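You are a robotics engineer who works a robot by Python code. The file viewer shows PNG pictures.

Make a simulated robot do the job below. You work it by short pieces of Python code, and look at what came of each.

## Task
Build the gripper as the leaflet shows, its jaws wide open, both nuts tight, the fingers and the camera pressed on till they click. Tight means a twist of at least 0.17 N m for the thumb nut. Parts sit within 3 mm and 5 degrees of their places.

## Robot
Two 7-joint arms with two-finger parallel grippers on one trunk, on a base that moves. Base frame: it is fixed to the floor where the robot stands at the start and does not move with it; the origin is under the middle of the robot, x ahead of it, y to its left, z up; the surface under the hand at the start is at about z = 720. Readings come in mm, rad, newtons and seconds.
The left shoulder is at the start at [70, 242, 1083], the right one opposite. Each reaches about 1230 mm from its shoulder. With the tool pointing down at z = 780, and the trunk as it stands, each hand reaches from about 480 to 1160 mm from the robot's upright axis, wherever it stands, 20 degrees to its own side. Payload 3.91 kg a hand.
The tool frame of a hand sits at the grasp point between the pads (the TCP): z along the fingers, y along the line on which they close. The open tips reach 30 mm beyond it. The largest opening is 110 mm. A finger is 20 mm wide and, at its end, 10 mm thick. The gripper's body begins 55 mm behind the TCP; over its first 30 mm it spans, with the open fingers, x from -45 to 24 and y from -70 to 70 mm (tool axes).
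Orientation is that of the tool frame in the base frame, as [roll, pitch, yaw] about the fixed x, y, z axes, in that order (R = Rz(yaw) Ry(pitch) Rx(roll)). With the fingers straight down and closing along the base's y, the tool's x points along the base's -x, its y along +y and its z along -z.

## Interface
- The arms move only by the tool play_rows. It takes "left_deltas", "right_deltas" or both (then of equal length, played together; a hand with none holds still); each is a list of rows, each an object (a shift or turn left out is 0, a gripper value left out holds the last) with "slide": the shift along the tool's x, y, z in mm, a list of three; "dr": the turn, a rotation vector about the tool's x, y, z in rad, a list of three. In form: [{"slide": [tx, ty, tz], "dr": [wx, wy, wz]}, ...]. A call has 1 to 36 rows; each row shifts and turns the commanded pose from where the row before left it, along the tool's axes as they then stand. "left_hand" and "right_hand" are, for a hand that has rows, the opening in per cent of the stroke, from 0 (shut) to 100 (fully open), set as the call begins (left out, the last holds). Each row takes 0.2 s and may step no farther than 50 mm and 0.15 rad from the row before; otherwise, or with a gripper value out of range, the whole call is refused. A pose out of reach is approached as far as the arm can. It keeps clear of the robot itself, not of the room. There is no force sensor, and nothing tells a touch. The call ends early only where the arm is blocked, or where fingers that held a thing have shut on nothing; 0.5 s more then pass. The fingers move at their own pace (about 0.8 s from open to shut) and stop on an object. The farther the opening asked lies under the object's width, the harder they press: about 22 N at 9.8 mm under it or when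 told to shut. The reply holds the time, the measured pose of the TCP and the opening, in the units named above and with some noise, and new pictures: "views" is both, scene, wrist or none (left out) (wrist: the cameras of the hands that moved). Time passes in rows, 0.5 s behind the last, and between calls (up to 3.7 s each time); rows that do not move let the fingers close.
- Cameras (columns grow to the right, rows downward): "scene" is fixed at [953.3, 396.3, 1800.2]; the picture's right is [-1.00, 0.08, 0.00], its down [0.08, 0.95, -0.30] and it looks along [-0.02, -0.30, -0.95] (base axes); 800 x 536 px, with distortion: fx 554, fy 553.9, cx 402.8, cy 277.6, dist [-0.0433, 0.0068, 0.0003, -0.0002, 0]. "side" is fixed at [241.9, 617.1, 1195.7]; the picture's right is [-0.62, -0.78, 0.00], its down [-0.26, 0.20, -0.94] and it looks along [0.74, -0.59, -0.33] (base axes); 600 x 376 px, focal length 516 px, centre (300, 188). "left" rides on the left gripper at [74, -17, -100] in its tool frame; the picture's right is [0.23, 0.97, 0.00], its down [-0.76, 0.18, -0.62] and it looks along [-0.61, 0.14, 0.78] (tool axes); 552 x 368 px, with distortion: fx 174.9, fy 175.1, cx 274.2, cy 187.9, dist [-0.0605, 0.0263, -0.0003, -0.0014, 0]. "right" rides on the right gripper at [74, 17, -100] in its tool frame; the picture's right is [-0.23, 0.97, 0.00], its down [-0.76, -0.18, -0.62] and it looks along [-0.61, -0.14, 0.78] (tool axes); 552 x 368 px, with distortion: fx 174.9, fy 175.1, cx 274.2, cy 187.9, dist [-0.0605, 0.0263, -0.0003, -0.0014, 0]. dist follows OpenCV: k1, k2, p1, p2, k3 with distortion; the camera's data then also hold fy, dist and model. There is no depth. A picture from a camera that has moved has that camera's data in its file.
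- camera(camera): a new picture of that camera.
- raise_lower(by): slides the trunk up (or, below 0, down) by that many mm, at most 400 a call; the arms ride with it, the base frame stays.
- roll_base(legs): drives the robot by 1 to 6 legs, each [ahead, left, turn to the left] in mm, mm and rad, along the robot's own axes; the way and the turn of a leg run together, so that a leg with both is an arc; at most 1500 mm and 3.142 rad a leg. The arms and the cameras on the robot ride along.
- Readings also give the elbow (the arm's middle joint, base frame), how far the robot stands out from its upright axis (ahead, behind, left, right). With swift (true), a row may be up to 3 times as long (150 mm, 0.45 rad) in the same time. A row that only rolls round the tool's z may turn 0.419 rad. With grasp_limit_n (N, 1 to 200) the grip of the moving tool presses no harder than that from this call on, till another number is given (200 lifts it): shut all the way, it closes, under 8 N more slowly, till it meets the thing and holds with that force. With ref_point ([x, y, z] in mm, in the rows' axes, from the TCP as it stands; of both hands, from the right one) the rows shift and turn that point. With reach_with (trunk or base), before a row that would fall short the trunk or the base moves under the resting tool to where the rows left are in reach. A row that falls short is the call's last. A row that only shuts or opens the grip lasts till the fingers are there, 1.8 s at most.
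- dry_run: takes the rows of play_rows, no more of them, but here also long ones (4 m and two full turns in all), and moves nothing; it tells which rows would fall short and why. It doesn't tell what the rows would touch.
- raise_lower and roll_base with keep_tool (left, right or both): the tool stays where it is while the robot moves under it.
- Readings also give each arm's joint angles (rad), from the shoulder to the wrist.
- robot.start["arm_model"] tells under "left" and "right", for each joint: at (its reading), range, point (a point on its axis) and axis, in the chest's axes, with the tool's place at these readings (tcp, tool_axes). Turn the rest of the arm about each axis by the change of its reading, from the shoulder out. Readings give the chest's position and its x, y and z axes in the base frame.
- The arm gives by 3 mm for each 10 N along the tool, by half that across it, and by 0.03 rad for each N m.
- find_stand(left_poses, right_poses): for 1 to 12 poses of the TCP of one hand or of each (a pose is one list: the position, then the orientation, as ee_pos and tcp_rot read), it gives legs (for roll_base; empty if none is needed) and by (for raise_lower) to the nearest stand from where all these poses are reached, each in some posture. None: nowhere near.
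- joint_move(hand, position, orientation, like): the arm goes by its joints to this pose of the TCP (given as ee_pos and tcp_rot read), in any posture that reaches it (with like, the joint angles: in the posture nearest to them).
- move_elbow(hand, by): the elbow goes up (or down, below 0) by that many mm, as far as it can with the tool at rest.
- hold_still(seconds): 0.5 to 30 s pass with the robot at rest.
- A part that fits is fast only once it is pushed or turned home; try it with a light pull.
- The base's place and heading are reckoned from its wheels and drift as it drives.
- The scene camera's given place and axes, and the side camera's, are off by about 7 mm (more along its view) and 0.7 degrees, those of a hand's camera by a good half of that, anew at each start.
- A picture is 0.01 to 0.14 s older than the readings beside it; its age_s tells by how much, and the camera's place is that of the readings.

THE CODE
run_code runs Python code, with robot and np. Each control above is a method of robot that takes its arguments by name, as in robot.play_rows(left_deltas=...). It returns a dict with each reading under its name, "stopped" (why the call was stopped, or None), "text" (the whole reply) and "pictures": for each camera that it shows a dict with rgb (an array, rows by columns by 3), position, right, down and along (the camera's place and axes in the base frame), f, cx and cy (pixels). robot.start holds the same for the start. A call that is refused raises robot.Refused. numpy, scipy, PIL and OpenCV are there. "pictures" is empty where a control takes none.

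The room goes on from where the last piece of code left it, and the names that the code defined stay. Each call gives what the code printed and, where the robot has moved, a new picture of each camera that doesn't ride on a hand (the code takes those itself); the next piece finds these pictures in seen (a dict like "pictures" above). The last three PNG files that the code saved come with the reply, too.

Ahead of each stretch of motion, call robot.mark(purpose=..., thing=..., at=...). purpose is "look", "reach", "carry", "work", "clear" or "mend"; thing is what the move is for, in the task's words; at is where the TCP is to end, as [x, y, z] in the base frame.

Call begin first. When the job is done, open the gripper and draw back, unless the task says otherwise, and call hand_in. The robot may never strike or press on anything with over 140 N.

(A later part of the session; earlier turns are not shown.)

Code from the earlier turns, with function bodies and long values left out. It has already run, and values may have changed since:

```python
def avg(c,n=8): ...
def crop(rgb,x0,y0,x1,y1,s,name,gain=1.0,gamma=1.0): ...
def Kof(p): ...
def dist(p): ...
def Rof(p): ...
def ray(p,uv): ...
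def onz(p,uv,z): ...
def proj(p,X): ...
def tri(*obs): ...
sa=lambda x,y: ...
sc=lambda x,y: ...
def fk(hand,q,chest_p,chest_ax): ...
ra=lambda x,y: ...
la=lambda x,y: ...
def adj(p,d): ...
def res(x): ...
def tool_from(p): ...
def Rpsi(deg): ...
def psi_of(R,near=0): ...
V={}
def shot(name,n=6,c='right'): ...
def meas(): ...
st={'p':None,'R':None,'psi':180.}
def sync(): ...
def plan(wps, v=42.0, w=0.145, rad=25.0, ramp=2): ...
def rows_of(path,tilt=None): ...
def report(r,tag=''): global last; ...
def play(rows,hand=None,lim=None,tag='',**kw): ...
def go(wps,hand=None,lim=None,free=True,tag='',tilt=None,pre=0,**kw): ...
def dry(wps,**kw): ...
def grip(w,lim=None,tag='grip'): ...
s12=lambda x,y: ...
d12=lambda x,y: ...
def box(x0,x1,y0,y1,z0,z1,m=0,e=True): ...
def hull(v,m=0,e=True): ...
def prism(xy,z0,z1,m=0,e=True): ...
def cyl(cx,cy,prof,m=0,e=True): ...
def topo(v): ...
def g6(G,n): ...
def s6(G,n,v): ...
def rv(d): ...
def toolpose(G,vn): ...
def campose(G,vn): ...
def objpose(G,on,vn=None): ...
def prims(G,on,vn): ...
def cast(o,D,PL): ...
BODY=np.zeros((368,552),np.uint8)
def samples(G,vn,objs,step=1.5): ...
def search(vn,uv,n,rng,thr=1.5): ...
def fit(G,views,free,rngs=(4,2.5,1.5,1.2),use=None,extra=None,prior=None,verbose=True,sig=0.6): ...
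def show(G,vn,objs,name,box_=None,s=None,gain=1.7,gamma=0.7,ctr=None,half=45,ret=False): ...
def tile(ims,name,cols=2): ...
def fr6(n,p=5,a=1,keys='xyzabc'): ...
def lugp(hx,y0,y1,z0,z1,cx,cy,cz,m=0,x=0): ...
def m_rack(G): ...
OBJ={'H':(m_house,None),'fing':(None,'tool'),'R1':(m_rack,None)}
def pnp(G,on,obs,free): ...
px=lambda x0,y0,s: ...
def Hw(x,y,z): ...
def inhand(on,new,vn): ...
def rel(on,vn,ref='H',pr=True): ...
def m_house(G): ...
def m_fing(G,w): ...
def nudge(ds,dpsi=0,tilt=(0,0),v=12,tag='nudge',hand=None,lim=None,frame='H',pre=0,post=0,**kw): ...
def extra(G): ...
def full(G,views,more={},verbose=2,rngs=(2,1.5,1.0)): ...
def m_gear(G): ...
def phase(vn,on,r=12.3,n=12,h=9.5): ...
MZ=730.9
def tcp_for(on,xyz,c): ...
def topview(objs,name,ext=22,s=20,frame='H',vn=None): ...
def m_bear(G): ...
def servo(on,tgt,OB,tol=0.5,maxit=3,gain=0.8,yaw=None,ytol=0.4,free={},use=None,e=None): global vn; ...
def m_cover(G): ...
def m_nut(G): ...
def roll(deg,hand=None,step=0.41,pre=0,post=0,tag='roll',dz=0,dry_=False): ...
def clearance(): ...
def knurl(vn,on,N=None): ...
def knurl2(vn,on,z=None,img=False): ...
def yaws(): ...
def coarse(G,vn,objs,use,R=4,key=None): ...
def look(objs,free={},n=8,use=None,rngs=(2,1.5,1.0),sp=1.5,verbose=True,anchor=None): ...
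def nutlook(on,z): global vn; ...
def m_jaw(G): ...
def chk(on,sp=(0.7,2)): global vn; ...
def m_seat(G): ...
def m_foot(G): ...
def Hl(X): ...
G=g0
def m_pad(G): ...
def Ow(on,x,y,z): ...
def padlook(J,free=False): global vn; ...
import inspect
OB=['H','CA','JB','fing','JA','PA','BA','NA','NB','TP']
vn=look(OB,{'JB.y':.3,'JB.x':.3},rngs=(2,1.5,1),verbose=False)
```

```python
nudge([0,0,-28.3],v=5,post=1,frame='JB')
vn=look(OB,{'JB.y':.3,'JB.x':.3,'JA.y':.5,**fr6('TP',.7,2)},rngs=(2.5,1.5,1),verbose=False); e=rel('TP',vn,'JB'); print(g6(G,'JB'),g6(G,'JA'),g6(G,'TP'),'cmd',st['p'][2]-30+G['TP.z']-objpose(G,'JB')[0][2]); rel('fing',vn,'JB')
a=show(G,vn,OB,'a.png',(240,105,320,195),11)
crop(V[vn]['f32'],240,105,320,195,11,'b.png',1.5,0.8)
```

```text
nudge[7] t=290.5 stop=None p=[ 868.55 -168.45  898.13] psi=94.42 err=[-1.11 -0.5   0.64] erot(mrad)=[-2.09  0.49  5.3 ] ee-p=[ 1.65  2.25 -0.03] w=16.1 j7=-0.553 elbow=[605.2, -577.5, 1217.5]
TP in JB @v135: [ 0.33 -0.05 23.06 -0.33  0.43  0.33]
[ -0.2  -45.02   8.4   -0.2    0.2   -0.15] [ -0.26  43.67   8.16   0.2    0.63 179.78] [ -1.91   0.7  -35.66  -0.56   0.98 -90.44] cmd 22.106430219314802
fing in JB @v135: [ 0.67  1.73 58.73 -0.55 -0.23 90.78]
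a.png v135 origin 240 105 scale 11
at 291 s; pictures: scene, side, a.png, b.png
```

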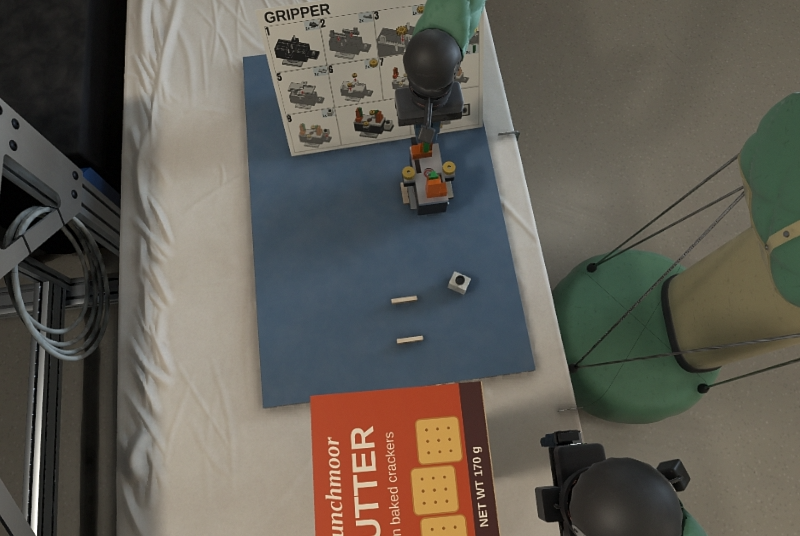

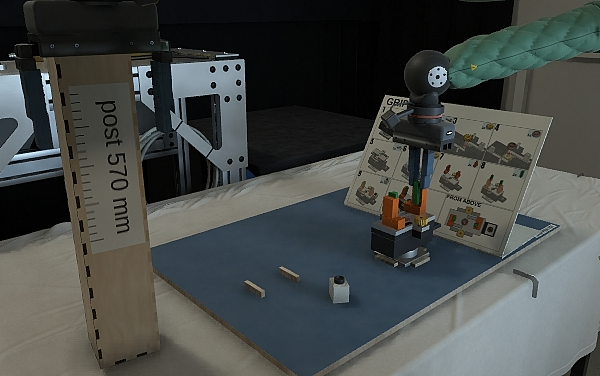

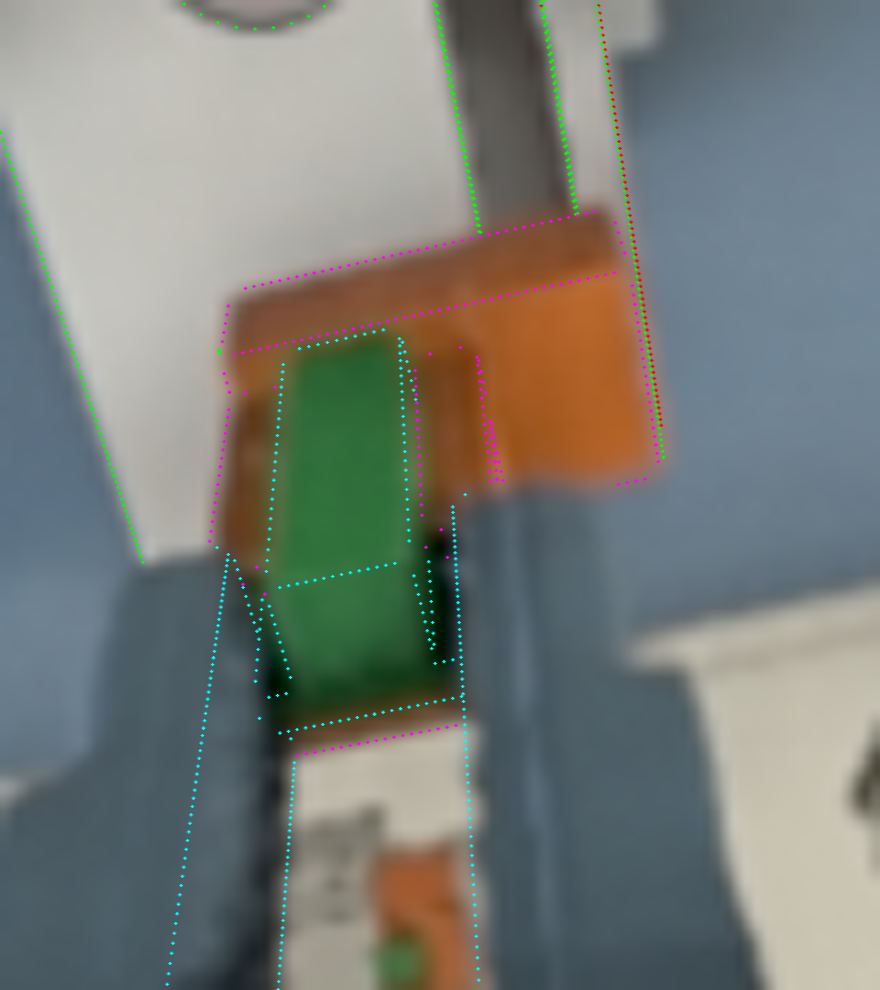

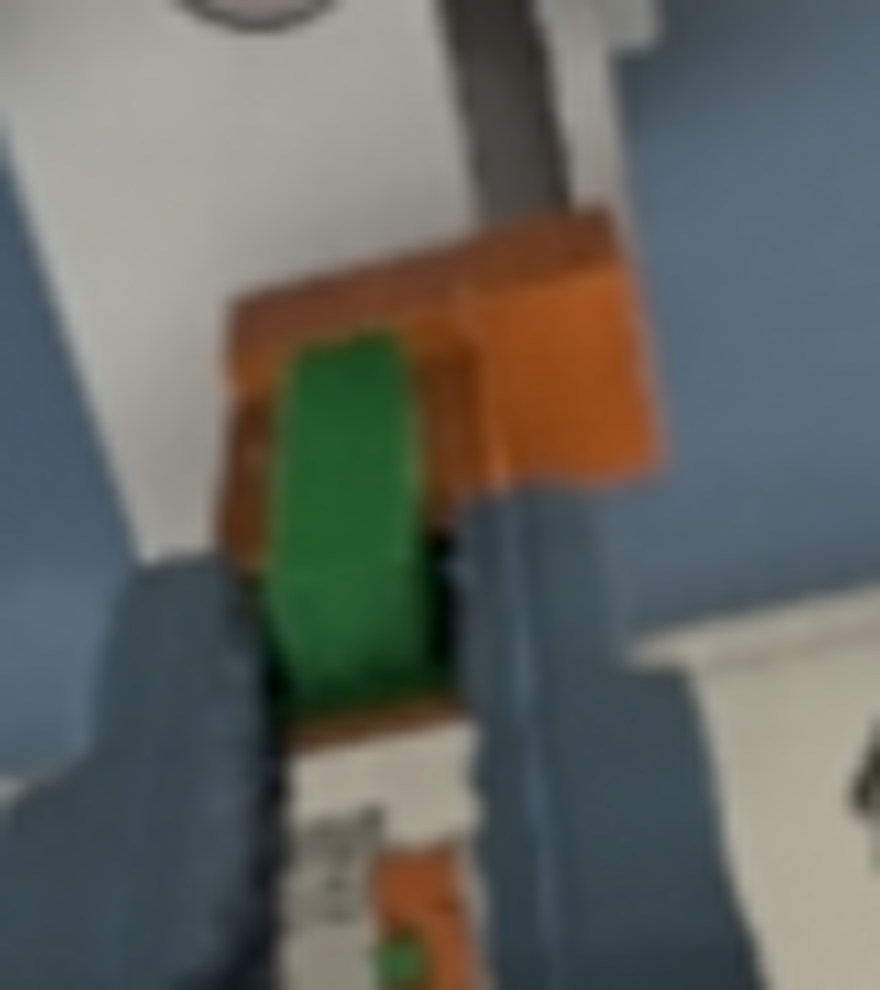

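```python
nudge([0,0,-1.5],v=2,frame='JB')
robot.mark(purpose='clear',thing='second pad',at=[float(x) for x in st['p']+[0,0,35]])
grip(30)
OBJ['PB']=(m_pad,'JB'); s6(G,'PB',[0,0.3,18.5,0,0,0])
OB=['H','CA','JB','fing','JA','PA','BA','NA','NB','PB']
vn=look(OB,{'JB.y':.3,'JB.x':.3,'JA.y':.5,'PB.z':3,'PB.x':.3,'PB.y':.2},rngs=(3,2.5,1.5,1),verbose=True); print(g6(G,'PB'))
a=show(G,vn,OB,'a.png',(240,105,320,195),11)
crop(V[vn]['f32'],240,105,320,195,11,'b.png',1.5,0.8)
```

```text
nudge[2] t=291.1 stop=None p=[ 869.15 -166.3   897.48] psi=94.46 err=[-0.51  1.65  1.49] erot(mrad)=[-2.57  1.02  4.55] ee-p=[-0.75  0.1  -0.08] w=16.1 j7=-0.553 elbow=[609.1, -580.4, 1220.6]
grip t=292.0 stop=None p=[ 868.7  -166.59  896.85] psi=94.49 err=[-0.96  1.37  0.87] erot(mrad)=[-1.6   0.27  4.07] ee-p=[-0.2  -0.01 -0.45] w=29.9 j7=-0.552 elbow=[605.1, -579.1, 1218.8]
v136/H:133,0.53 v136/CA:393,0.33 v136/JB:157,0.36 v136/fing:116,0.24 v136/JA:158,0.45 v136/PA:76,0.47 v136/NA:72,0.36 v136/NB:76,0.22 v136/PB:82,0.36
v136.x=0.13±0.09  v136.y=-0.11±0.10  v136.z=-0.82±0.17  v136.a=-0.04±0.06  v136.b=-0.19±0.05  v136.c=-0.00±0.04  JB.y=-44.82±0.12  JB.x=-0.41±0.09  JA.y=43.55±0.08  PB.z=19.19±0.45  PB.x=-0.06±0.12  PB.y=0.31±0.19
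[-0.06  0.31 19.19  0.    0.    0.  ]
a.png v136 origin 240 105 scale 11
at 292 s; pictures: scene, side, a.png, b.png
```

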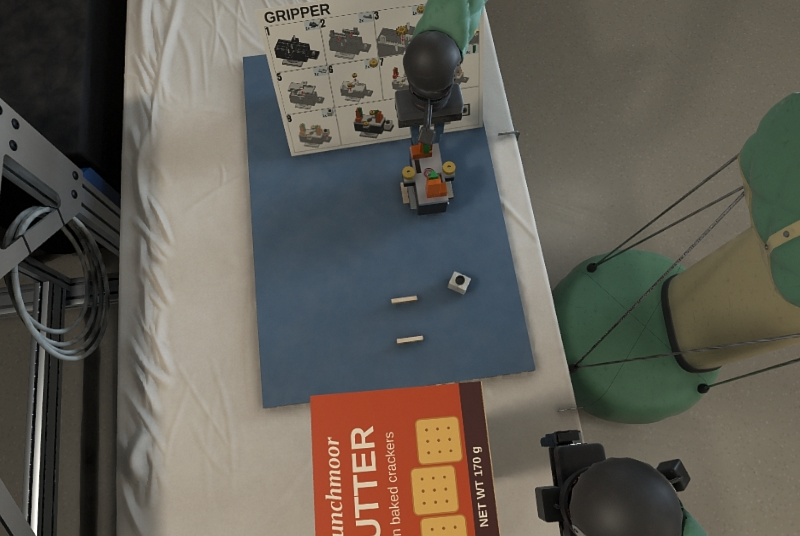

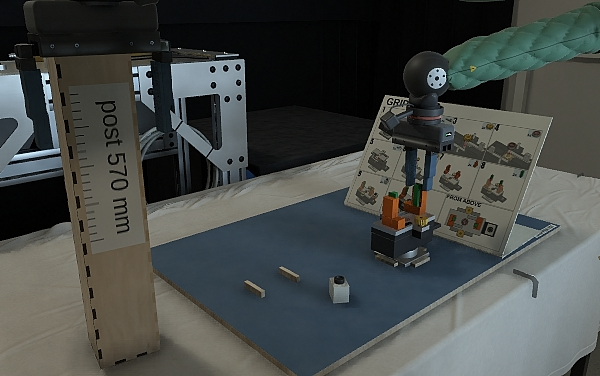

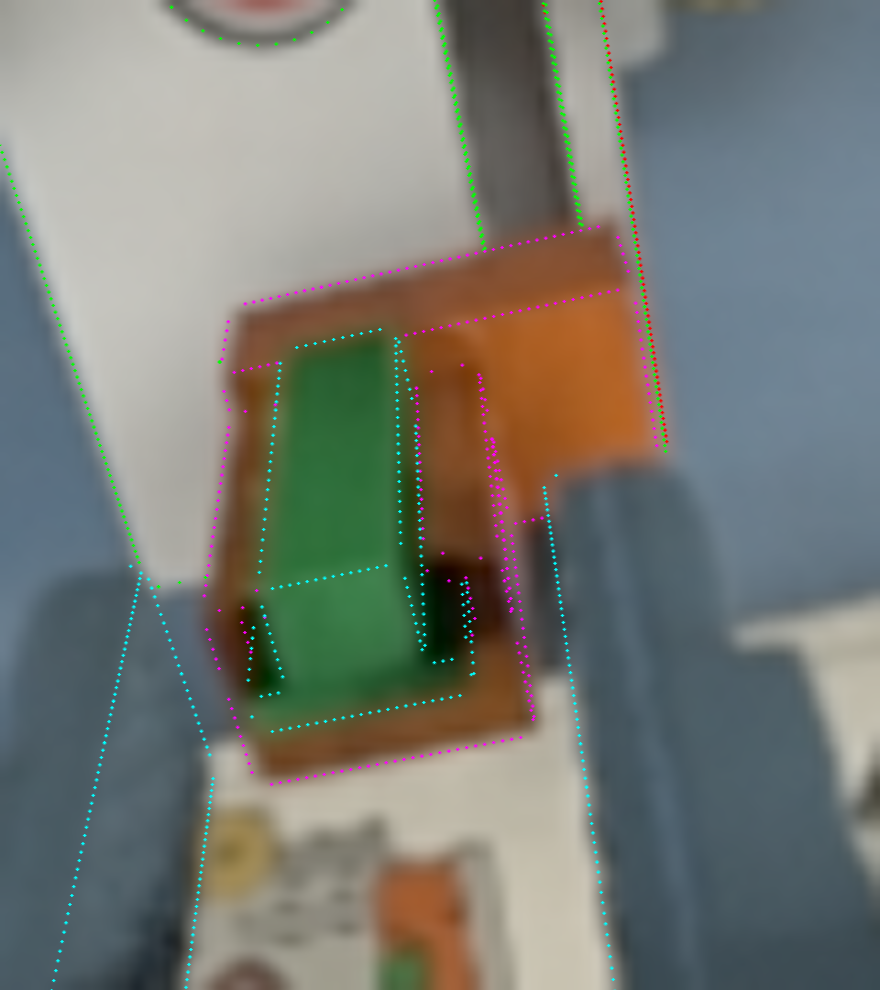

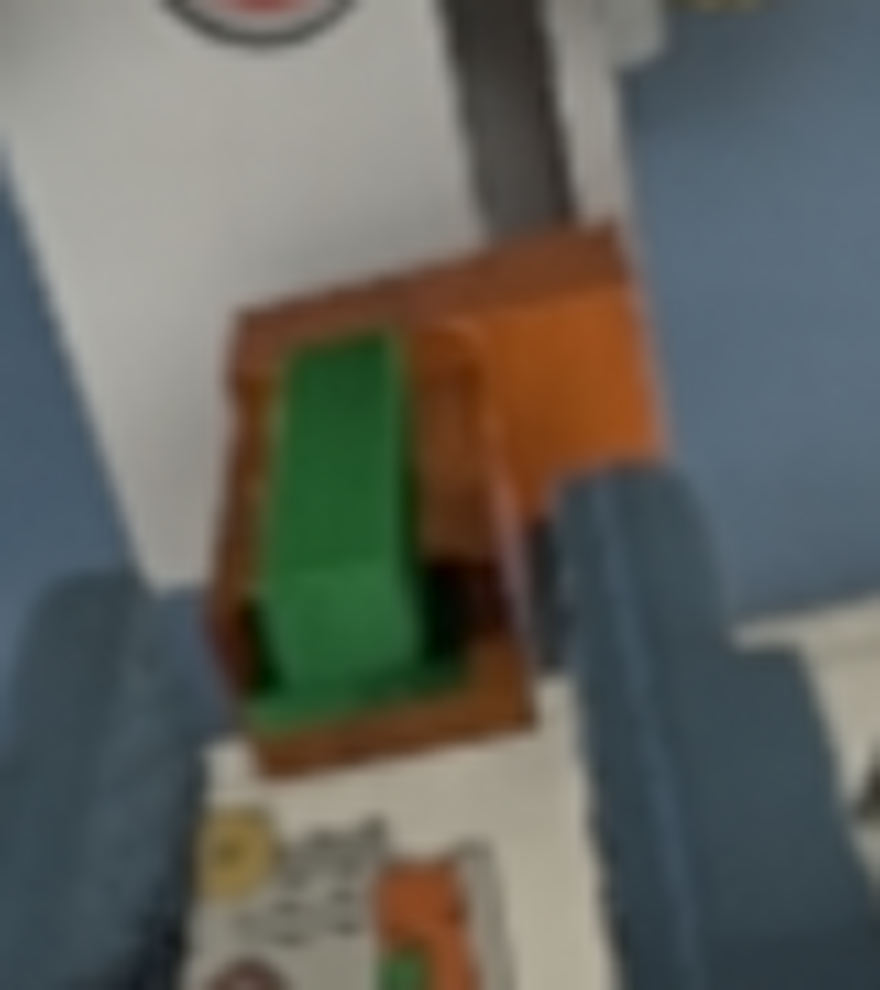

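```python
shot('dd',24,'side'); V['dd']['with']=vn
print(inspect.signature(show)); 
c=campose(G,'dd'); u=proj(c,Ow('JB',0,0,40)); print(u)
x0,y0=int(u[0])-35,int(u[1])-22
crop(V['dd']['f32'],x0,y0,x0+56,y0+50,18,'b.png',1.6,0.75)
show(G,'dd',['H','CA','JB','JA','PA','PB'],'a.png',(x0,y0,x0+56,y0+50),18)
src=open('lib.py').read(); print(src)
```

```text
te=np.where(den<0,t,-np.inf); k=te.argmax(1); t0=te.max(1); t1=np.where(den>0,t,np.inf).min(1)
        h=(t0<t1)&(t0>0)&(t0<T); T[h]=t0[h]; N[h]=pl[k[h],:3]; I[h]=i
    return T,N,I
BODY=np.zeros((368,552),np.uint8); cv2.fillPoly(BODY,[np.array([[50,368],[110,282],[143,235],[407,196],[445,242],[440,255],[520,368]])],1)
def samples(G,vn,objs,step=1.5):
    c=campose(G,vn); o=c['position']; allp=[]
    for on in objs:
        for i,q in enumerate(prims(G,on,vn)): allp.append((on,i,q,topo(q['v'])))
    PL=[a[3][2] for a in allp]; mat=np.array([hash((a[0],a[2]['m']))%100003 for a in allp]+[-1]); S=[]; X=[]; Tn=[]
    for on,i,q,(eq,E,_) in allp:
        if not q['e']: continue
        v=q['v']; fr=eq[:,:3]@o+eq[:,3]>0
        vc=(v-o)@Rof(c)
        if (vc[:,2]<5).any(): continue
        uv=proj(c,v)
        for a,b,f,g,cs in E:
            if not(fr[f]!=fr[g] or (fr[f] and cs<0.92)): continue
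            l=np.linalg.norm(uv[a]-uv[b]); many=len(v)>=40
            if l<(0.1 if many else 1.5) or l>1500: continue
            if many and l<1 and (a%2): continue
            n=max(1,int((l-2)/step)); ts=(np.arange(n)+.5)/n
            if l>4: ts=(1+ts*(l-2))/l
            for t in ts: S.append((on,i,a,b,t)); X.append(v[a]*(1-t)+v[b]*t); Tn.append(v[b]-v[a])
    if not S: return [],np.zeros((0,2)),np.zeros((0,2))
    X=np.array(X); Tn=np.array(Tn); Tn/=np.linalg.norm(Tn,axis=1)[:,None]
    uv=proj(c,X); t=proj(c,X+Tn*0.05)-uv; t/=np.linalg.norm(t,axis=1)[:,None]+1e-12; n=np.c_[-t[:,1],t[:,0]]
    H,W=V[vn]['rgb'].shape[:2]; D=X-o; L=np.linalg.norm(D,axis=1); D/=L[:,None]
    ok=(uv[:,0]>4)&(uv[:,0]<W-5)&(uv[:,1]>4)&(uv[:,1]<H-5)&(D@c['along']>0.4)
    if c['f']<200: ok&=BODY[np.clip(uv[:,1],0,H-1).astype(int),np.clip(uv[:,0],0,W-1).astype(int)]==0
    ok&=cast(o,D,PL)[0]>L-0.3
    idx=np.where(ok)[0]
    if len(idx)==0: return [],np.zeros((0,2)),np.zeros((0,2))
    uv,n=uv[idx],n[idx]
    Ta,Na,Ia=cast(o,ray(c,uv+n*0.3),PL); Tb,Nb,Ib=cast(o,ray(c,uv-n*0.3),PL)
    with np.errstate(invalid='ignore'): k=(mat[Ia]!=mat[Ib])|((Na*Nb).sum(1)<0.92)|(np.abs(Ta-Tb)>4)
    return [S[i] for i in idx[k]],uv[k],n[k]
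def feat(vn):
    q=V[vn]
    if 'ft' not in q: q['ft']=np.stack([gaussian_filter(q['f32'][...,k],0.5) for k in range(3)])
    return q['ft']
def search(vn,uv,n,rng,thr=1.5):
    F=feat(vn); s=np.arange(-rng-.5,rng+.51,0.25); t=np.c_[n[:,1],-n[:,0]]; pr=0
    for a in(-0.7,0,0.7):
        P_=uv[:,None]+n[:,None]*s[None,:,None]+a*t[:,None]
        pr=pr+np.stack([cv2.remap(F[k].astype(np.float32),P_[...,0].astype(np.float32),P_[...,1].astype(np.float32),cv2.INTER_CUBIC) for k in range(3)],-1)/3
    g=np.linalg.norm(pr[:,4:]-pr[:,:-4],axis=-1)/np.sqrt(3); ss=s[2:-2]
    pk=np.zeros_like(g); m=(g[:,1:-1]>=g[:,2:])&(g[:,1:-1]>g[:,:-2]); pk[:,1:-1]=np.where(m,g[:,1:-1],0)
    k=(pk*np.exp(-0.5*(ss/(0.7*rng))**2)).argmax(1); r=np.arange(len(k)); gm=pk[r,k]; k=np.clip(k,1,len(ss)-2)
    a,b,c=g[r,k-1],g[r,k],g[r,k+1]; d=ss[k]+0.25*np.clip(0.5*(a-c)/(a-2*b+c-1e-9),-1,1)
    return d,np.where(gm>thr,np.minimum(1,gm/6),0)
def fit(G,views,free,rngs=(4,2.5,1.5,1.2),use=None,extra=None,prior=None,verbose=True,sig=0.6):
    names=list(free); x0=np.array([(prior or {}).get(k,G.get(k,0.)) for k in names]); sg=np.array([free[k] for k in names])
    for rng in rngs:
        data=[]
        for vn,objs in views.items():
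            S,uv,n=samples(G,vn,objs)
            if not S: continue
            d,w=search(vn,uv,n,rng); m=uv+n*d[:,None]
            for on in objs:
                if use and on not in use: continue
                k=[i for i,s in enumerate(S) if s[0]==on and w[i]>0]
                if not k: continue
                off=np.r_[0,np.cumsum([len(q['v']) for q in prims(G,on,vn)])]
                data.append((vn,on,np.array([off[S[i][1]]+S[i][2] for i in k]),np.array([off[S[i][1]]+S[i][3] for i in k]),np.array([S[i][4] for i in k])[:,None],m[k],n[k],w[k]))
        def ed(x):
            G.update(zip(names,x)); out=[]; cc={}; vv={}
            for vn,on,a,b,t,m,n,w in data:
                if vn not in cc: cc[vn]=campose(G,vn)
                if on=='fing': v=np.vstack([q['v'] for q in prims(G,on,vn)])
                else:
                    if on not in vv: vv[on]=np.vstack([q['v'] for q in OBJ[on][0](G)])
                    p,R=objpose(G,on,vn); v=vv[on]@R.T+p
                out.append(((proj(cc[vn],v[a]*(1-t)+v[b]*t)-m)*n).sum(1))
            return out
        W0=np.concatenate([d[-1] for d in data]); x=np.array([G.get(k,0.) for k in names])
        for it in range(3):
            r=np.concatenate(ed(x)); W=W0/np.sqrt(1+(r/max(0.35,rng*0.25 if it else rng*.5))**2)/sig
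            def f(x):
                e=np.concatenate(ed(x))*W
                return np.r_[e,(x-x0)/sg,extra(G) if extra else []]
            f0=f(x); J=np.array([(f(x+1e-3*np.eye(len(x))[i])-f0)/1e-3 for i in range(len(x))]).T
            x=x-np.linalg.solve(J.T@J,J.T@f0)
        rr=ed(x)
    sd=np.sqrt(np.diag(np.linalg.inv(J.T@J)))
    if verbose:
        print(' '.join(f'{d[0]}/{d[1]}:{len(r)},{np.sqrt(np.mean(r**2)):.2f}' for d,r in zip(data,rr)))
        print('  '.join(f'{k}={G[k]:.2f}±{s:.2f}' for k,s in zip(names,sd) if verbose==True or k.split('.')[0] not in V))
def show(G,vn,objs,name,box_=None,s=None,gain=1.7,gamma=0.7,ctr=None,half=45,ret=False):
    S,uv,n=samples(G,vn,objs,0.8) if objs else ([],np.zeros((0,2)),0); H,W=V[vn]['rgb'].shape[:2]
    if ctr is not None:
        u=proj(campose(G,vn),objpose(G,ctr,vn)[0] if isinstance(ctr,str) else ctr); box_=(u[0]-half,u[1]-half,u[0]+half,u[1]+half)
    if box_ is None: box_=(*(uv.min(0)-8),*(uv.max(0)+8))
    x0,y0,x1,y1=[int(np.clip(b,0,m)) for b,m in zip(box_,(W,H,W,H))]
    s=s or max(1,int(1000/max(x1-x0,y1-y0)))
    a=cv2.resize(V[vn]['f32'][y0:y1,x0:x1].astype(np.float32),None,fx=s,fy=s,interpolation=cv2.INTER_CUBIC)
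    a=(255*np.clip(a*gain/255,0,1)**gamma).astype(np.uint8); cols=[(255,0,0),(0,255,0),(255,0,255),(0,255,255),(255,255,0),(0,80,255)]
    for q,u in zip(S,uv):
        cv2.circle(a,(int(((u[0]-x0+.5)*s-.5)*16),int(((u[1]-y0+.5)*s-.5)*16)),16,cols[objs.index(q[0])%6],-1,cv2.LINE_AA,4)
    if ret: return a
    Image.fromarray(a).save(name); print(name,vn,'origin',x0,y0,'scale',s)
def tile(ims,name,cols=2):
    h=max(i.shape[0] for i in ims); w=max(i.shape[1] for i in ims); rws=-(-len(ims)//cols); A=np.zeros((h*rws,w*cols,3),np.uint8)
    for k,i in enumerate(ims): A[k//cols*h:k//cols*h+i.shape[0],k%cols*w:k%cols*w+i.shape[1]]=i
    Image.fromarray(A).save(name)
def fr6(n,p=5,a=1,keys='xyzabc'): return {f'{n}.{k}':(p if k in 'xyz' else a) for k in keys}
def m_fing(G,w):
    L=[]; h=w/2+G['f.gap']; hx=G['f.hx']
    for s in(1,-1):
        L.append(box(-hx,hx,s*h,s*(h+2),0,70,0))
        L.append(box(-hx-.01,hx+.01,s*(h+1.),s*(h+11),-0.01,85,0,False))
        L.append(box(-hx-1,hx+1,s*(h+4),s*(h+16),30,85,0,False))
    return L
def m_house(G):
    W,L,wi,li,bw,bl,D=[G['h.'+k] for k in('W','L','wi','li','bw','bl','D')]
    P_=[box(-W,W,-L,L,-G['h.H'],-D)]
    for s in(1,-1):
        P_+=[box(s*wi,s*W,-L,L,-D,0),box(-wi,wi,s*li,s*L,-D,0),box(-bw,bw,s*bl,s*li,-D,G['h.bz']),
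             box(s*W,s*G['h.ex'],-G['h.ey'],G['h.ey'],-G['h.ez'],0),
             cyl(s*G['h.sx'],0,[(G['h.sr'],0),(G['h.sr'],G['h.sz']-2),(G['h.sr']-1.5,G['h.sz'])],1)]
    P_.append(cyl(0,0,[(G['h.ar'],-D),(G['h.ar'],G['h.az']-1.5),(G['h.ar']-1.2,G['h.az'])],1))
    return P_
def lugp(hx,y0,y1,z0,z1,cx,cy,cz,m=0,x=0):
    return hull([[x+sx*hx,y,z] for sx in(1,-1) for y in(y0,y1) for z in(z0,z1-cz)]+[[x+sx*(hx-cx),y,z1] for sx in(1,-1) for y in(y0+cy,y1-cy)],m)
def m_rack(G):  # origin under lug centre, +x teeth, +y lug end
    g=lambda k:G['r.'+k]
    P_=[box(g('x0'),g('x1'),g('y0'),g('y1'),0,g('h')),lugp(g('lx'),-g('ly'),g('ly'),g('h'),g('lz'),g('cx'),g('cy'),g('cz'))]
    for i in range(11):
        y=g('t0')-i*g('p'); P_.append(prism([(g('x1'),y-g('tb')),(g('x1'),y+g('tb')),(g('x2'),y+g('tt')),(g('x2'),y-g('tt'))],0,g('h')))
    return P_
at 292 s; pictures: b.png, a.png
```

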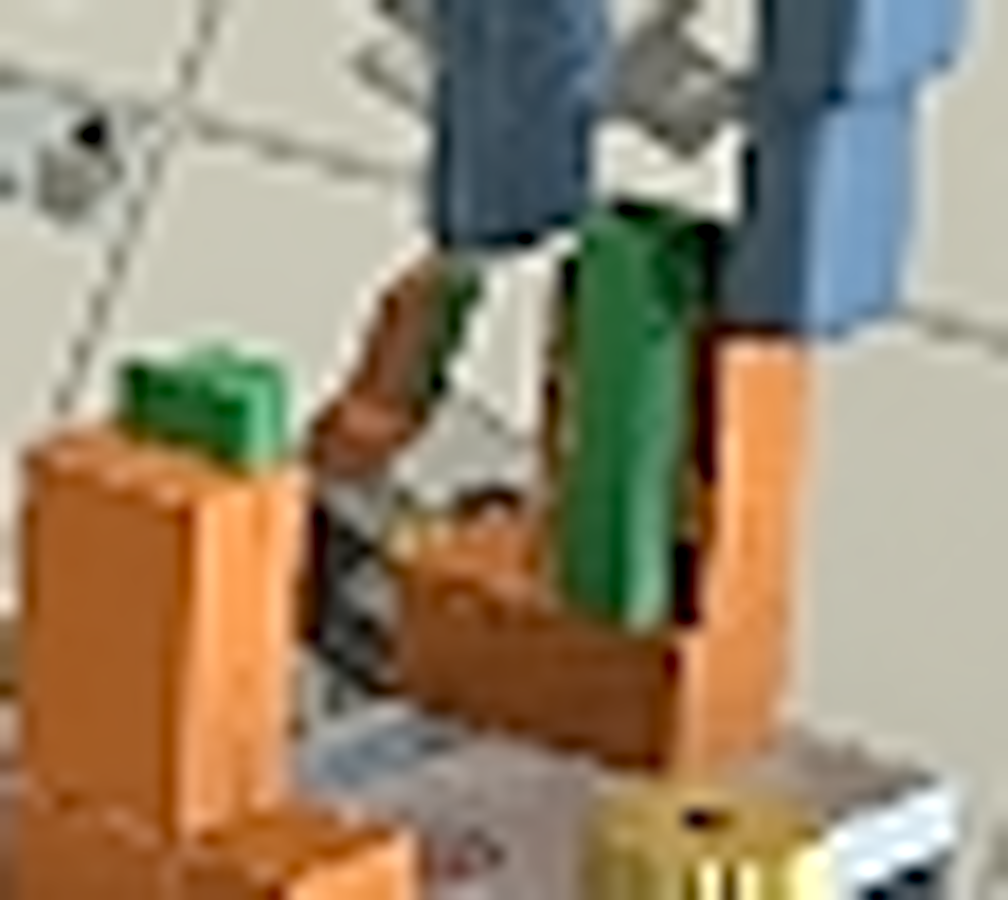

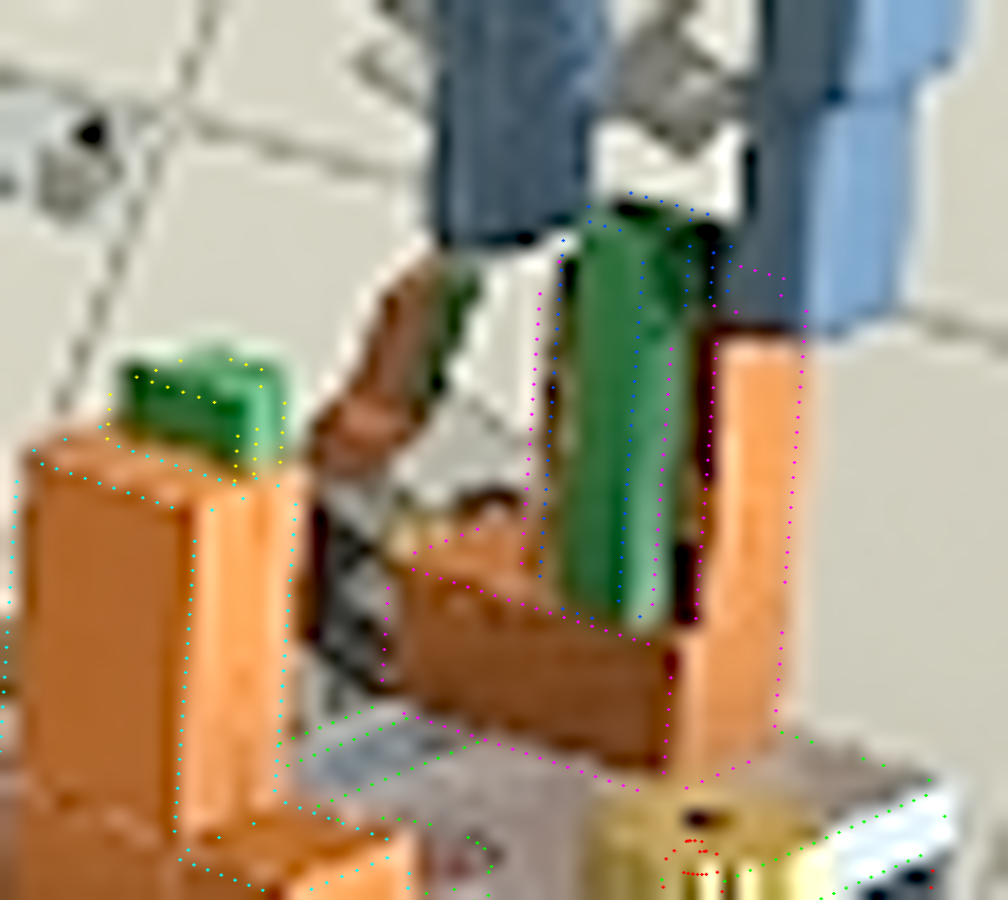

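```python
P=px(255,30,11)
cs=[P(428,103),P(755,378),P(455,835),P(155,625)]
for h in (28,30,32):
    X=onz(campose(G,'v127'),np.array(cs),MZ+h); d=np.diff(np.vstack([X,X[:1]]),axis=0)
    print(h,X.mean(0),np.linalg.norm(d,axis=1),np.degrees(np.arctan2(d[:,1],d[:,0])))
def m_cam(G):
    g=lambda k:G['k.'+k]
    return [box(-g('W'),g('W'),-g('L'),g('L'),0,g('h')),cyl(g('ox'),g('oy'),[(g('r'),g('h')),(g('r'),g('hl'))],1)]
X=onz(campose(G,'v127'),np.array(cs),MZ+30); d=(X[0]-X[3])+(X[1]-X[2])
G.update({'k.W':16.5,'k.L':13,'k.h':30,'k.r':9,'k.hl':37,'k.ox':0,'k.oy':0}); OBJ['K']=(m_cam,None); s6(G,'K',[*X.mean(0)[:2],MZ,0,0,np.degrees(np.arctan2(d[1],d[0]))])
cand=[]
for k,q in V.items():
    if 'f32' not in q: continue
    c=campose(G,k); X0=Ow('K',0,0,15); D=X0-c['position']
    if D@c['along']/np.linalg.norm(D)<0.55: continue
    u=proj(c,X0); H_,W_=q['rgb'].shape[:2]
    if 15<u[0]<W_-15 and 15<u[1]<H_-15 and (c['f']>200 or BODY[int(u[1]),int(u[0])]==0): cand.append((k,round(np.linalg.norm(D)),u.round()))
print(cand)
```

```text
28 [820.03  85.8  758.9 ] [27.94 35.7  27.54 35.52] [-119.53  150.41   60.08  -28.95]
30 [820.21  86.   760.9 ] [27.59 35.26 27.2  35.08] [-119.53  150.41   60.08  -28.95]
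32 [820.39  86.2  762.9 ] [27.25 34.82 26.86 34.64] [-119.53  150.41   60.08  -28.95]
[('v0', 527, array([410., 108.])), ('s1', 1094, array([459., 283.])), ('d1', 907, array([339., 289.])), ('s2', 1094, array([459., 283.])), ('d2', 907, array([339., 289.])), ('s3', 1094, array([459., 283.])), ('d3', 907, array([339., 289.])), ('s0', 1094, array([459., 283.])), ('d0', 907, array([339., 289.])), ('d6', 907, array([339., 289.])), ('v16', 230, array([135., 188.])), ('v17', 223, array([124., 198.])), ('d17', 907, array([339., 289.])), ('d20', 907, array([339., 289.])), ('dd', 907, array([339., 289.])), ('v24', 252, array([443.,  82.])), ('v25', 251, array([438.,  85.])), ('v26', 251, array([438.,  85.])), ('v27', 252, array([437.,  86.])), ('dN1', 907, array([339., 289.])), ('v47', 329, array([425., 162.])), ('v48', 329, array([426., 162.])), ('v49', 329, array([426., 163.])), ('v50', 326, array([429., 165.])), ('v51', 322, array([432., 167.])), ('v52', 322, array([432., 167.])), ('v55', 322, array([429., 174.])), ('v57', 322, array([428., 175.])), ('v59', 322, array([428., 174.])), ('v61', 323, array([428., 174.])), ('v86', 298, array([ 87., 117.])), ('v87', 303, array([ 98., 136.])), ('v88', 313, array([118., 162.])), ('v89', 322, array([140., 186.])), ('v90', 330, array([160., 202.])), ('v91', 330, array([162., 204.])), ('v92', 190, array([221.,  30.])), ('v93', 143, array([198.,  18.])), ('v108', 213, array([161.,  82.])), ('v109', 173, array([126.,  93.])), ('v110', 338, array([312., 208.])), ('v111', 334, array([311., 209.])), ('v112', 334, array([311., 209.])), ('v121', 381, array([307., 189.])), ('v122', 380, array([307., 191.])), ('v123', 376, array([307., 191.])), ('v124', 373, array([307., 192.])), ('v125', 353, array([310., 202.])), ('v126', 352, array([309., 202.])),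 ('sN', 1094, array([459., 283.])), ('dN', 907, array([339., 289.])), ('v127', 176, array([293.,  74.])), ('d127', 907, array([339., 289.])), ('s127', 1094, array([459., 283.])), ('v128', 153, array([294.,  71.])), ('v129', 156, array([297.,  70.]))]
at 292 s; pictures: none, as the robot has not moved
```

```python
G.update({'k.W':17.5,'k.L':13.6})
vs=['v127','v128','v16','v17','v108','v109','v92','v24','d127','s127']
for k in ['v16','v17','v108','v109','v92','v24']:
    V[k+'k']=V[k]
    for a in 'xyzabc': G[f'{k}k.{a}']=G.get(f'{k}.{a}',0)
vs=['v127','v128','v16k','v17k','v108k','v109k','v92k','v24k']
for k in vs[2:]: print(k,coarse(G,k,['K'],['K'],R=5))
fr={'K.x':2,'K.y':2,'K.c':2,'k.W':1,'k.L':1,'k.h':3,'k.r':1,'k.hl':3,'k.ox':.5,'k.oy':.5}
for k in vs[2:]: fr.update(fr6(k,1.5,0.1))
fit(G,{k:['K'] for k in vs},fr,rngs=(3,2,1.5,1),verbose=2)
tile([show(G,k,['K'],'',ctr=Ow('K',0,0,20),half=h,s=int(190/h),ret=True) for k,h in zip(vs+['d127'],[38,46,25,25,36,40,30,25,16])],'a.png',3)
tile([show(G,k,[],'',ctr=Ow('K',0,0,20),half=h,s=int(190/h),ret=True,gain=1.2) for k,h in zip(vs+['d127'],[38,46,25,25,36,40,30,25,16])],'b.png',3)
```

```text
v16k (np.float64(5.915482939346096), np.float64(1.0), np.float64(0.0))
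v17k (np.float64(5.8985539814284325), np.float64(0.5), np.float64(0.5))
v108k (np.float64(6.871815259012096), np.float64(0.5), np.float64(-0.5))
v109k (np.float64(6.020228439199227), np.float64(0.5), np.float64(-0.5))
v92k (np.float64(7.882790214912262), np.float64(1.0), np.float64(0.0))
v24k (np.float64(6.820241693489668), np.float64(0.5), np.float64(-0.5))
v127/K:172,0.28 v128/K:209,0.35 v16k/K:193,0.27 v17k/K:205,0.29 v108k/K:224,0.19 v109k/K:305,0.23 v92k/K:178,0.17 v24k/K:231,0.32
K.x=820.39±0.04  K.y=86.14±0.04  K.c=-29.16±0.10  k.W=17.47±0.03  k.L=13.56±0.03  k.h=30.10±0.10  k.r=8.82±0.03  k.hl=37.50±0.13  k.ox=0.07±0.04  k.oy=0.09±0.04
at 292 s; pictures: a.png, b.png
```

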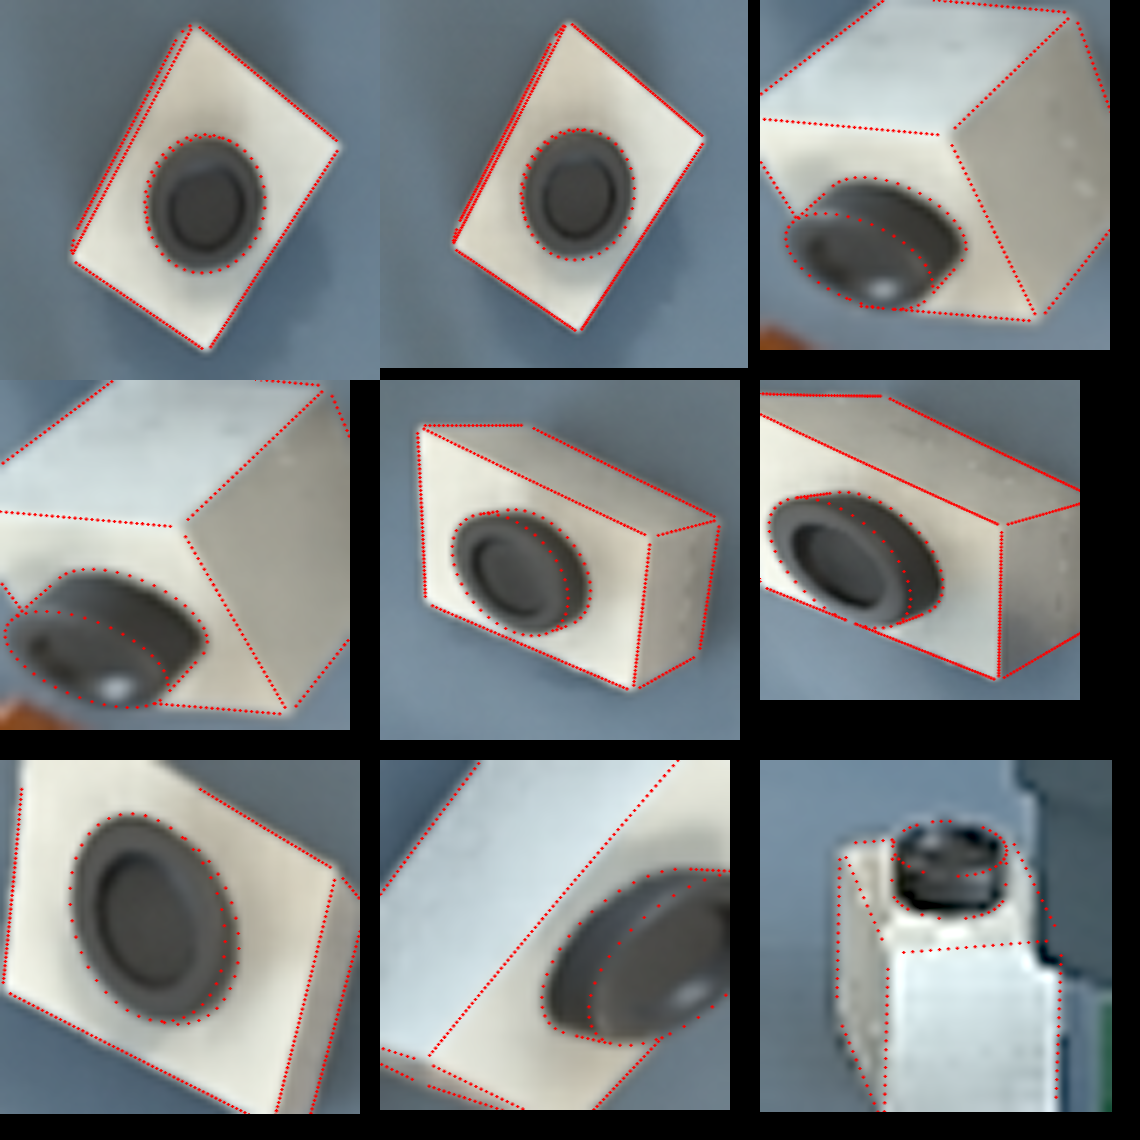

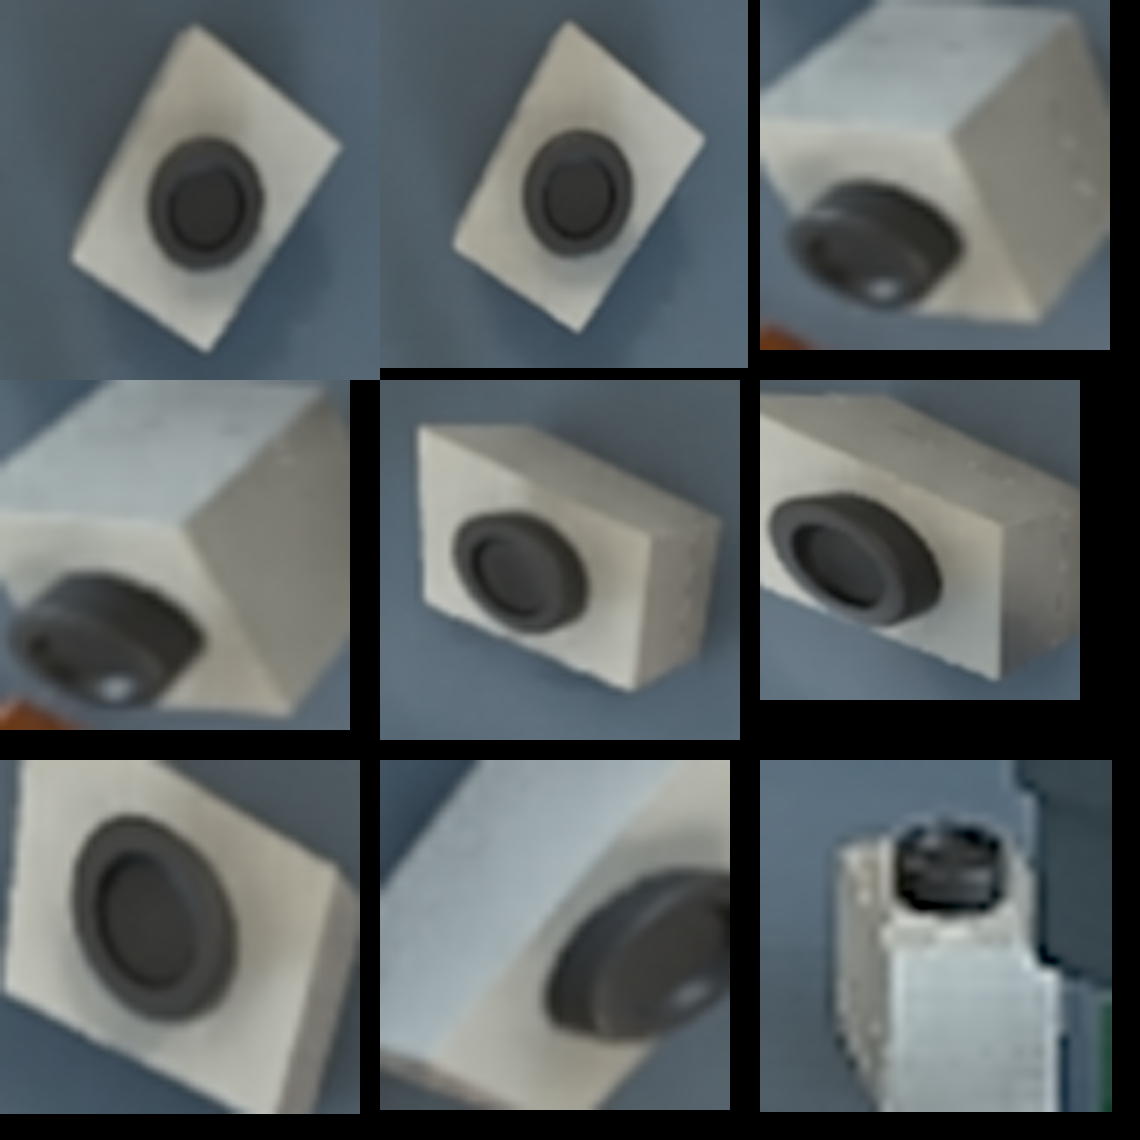

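```python
G.update({'k.ox':0,'k.oy':0})
G.update({'s.W':19,'s.L':104.6,'s.z':-25.4,'s.t':6,'s.lx':10,'s.ly':6,'s.y':87.4,'s.lz':-15.5}); OBJ['SE']=(m_seat,'H'); s6(G,'SE',[0]*6)
cand=[]
for k,q in V.items():
    if 'f32' not in q or k[0]!='v' or k.endswith('k'): continue
    c=campose(G,k); X0=Hw(0,-87,-18); D=X0-c['position']
    if D@c['along']/np.linalg.norm(D)<0.55: continue
    u=proj(c,X0); H_,W_=q['rgb'].shape[:2]
    if 15<u[0]<W_-15 and 15<u[1]<H_-15 and (c['f']>200 or BODY[int(u[1]),int(u[0])]==0): cand.append((k,np.round(Hl(c['position'])).tolist()))
print(cand)
```

```text
[('v0', [-214.0, -51.0, 362.0]), ('v1', [-171.0, 54.0, 252.0]), ('v2', [-113.0, 94.0, 176.0]), ('v2b', [-113.0, 94.0, 175.0]), ('v11', [40.0, 30.0, 150.0]), ('v12', [38.0, 30.0, 149.0]), ('v13', [37.0, 29.0, 149.0]), ('v14', [39.0, 28.0, 146.0]), ('v15', [39.0, 30.0, 135.0]), ('v18', [-68.0, 30.0, 149.0]), ('v19', [-70.0, 28.0, 148.0]), ('v20', [-69.0, 27.0, 139.0]), ('v21', [-69.0, 27.0, 137.0]), ('v22', [-70.0, 27.0, 135.0]), ('v23', [-70.0, 28.0, 133.0]), ('v24', [-91.0, 61.0, 137.0]), ('v25', [-91.0, 64.0, 138.0]), ('v26', [-91.0, 64.0, 137.0]), ('v27', [-92.0, 64.0, 138.0]), ('v30', [-51.0, 55.0, 148.0]), ('v31', [-52.0, 56.0, 143.0]), ('v32', [-52.0, 57.0, 142.0]), ('v33', [-52.0, 57.0, 142.0]), ('v34', [-52.0, 57.0, 135.0]), ('v35', [-52.0, 58.0, 133.0]), ('v38', [21.0, 74.0, 162.0]), ('v39', [18.0, 75.0, 159.0]), ('v40', [18.0, 76.0, 158.0]), ('v41', [19.0, 73.0, 150.0]), ('v42', [20.0, 74.0, 141.0]), ('v43', [19.0, 75.0, 139.0]), ('v44', [18.0, 75.0, 136.0]), ('v47', [-25.0, -36.0, 159.0]), ('v48', [-25.0, -37.0, 158.0]), ('v49', [-27.0, -37.0, 157.0]), ('v50', [-26.0, -38.0, 152.0]), ('v51', [-26.0, -37.0, 147.0]), ('v52', [-26.0, -37.0, 147.0]), ('v53', [67.0, 72.0, 147.0]), ('v54',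 [15.0, -72.0, 146.0]), ('v55', [-25.0, -40.0, 142.0]), ('v56', [15.0, -72.0, 143.0]), ('v57', [-24.0, -40.0, 143.0]), ('v58', [14.0, -72.0, 142.0]), ('v59', [-24.0, -40.0, 143.0]), ('v60', [14.0, -72.0, 143.0]), ('v61', [-25.0, -40.0, 144.0]), ('v62', [8.0, 70.0, 145.0]), ('v63', [92.0, 55.0, 143.0]), ('v64', [73.0, -69.0, 144.0]), ('v65', [24.0, -74.0, 145.0]), ('v66', [19.0, -72.0, 144.0]), ('v67', [17.0, -73.0, 142.0]), ('v70', [-101.0, -39.0, 158.0]), ('v71', [-104.0, -40.0, 158.0]), ('v72', [-103.0, -41.0, 158.0]), ('v73', [-104.0, -41.0, 154.0]), ('v74', [-103.0, -40.0, 146.0]), ('v75', [-68.0, -68.0, 145.0]), ('v76', [-97.0, -48.0, 141.0]), ('v77', [-69.0, -68.0, 141.0]), ('v78', [-98.0, -48.0, 144.0]), ('v79', [-69.0, -69.0, 144.0]), ('v80', [-96.0, -49.0, 144.0]), ('v81', [-62.0, -70.0, 144.0]), ('v82', [-69.0, -69.0, 144.0]), ('v83', [-101.0, -45.0, 144.0]), ('v84', [-39.0, 77.0, 143.0]), ('v85', [-31.0, 77.0, 143.0]), ('v86', [36.0, 1.0, 143.0]), ('v87', [36.0, -6.0, 143.0]), ('v88', [34.0, -19.0, 143.0]), ('v89', [28.0, -32.0, 144.0]), ('v90', [22.0, -44.0, 144.0]), ('v91', [22.0, -44.0, 145.0]), ('v94', [18.0, 29.0, 176.0]), ('v95', [19.0, 29.0, 176.0]), ('v96', [19.0, 29.0, 165.0]), ('v97', [19.0, 29.0, 159.0]), ('v98', [19.0, 27.0, 164.0]), ('v99', [20.0, 28.0, 175.0]), ('v100', [18.0, 29.0, 159.0]), ('v101', [19.0, 29.0, 159.0]), ('v102', [19.0, 29.0, 159.0]), ('v103', [19.0, 28.0, 160.0]), ('v104', [20.0, 27.0, 161.0]), ('v105', [20.0, 27.0, 163.0]), ('v106', [19.0, 28.0, 161.0]), ('v107', [19.0, 28.0, 160.0]), ('v130', [15.0, 32.0, 240.0]), ('v131', [15.0, 32.0, 240.0]), ('v132', [19.0, 33.0, 234.0]), ('v133', [18.0, 33.0, 230.0]), ('v134', [18.0, 31.0, 227.0]), ('v135', [18.0, 31.0, 199.0]), ('v136', [18.0, 32.0, 197.0])]
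at 292 s; pictures: none, as the robot has not moved
```

```python
vs=['v11','v18','v21','v47','v51','v54','v60','v64','v65','v70','v77','v81','v89']
for k in vs:
    V[k+'s']=V[k]
    for a in 'xyzabc': G[f'{k}s.{a}']=G.get(f'{k}.{a}',0)
ob=lambda k:(['H','fing'] if int(k[1:-1])<40 else ['H','CA','fing'])
vs=[k+'s' for k in vs]
for k in vs:
    an=[o for o in ob(k) if o!='fing']
    coarse(G,k,ob(k),an); fit(G,{k:ob(k)},{**fr6(k,2,0.1),k+'.c':1.5},rngs=(3,2,1.5,1),use=an,verbose=False); print(k,g6(G,k))
tile([show(G,k,ob(k)+['SE'],'',ctr=Hw(0,-85,-20),half=30,s=5,ret=True,gain=2.2) for k in vs],'a.png',4)
```

```text
v11s [-0.31 -1.91 -0.64 -0.09  0.16  0.1 ]
v18s [-0.33 -1.16 -0.4   0.11 -0.03  0.19]
v21s [-1.58 -2.73 -0.71  0.05  0.05  0.22]
v47s [-0.78 -1.72 -1.27 -0.07 -0.02 -0.1 ]
v51s [-0.51 -1.15 -0.23 -0.07 -0.01 -0.08]
v54s [-0.43 -2.47 -1.19 -0.08  0.02  0.23]
v60s [ 0.3  -1.91 -0.55 -0.02 -0.08  0.87]
v64s [ 0.22 -1.2  -0.9  -0.03  0.01  1.38]
v65s [-1.52 -1.92 -0.89 -0.03 -0.12  1.02]
v70s [-1.13 -2.08 -1.07 -0.02  0.    0.6 ]
v77s [ 0.51 -1.37 -0.89 -0.13  0.01 -0.07]
v81s [-0.31 -0.82  0.06 -0.14 -0.02  1.13]
v89s [ 1.08  0.4  -0.81  0.04 -0.02  0.22]
at 292 s; pictures: a.png
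```

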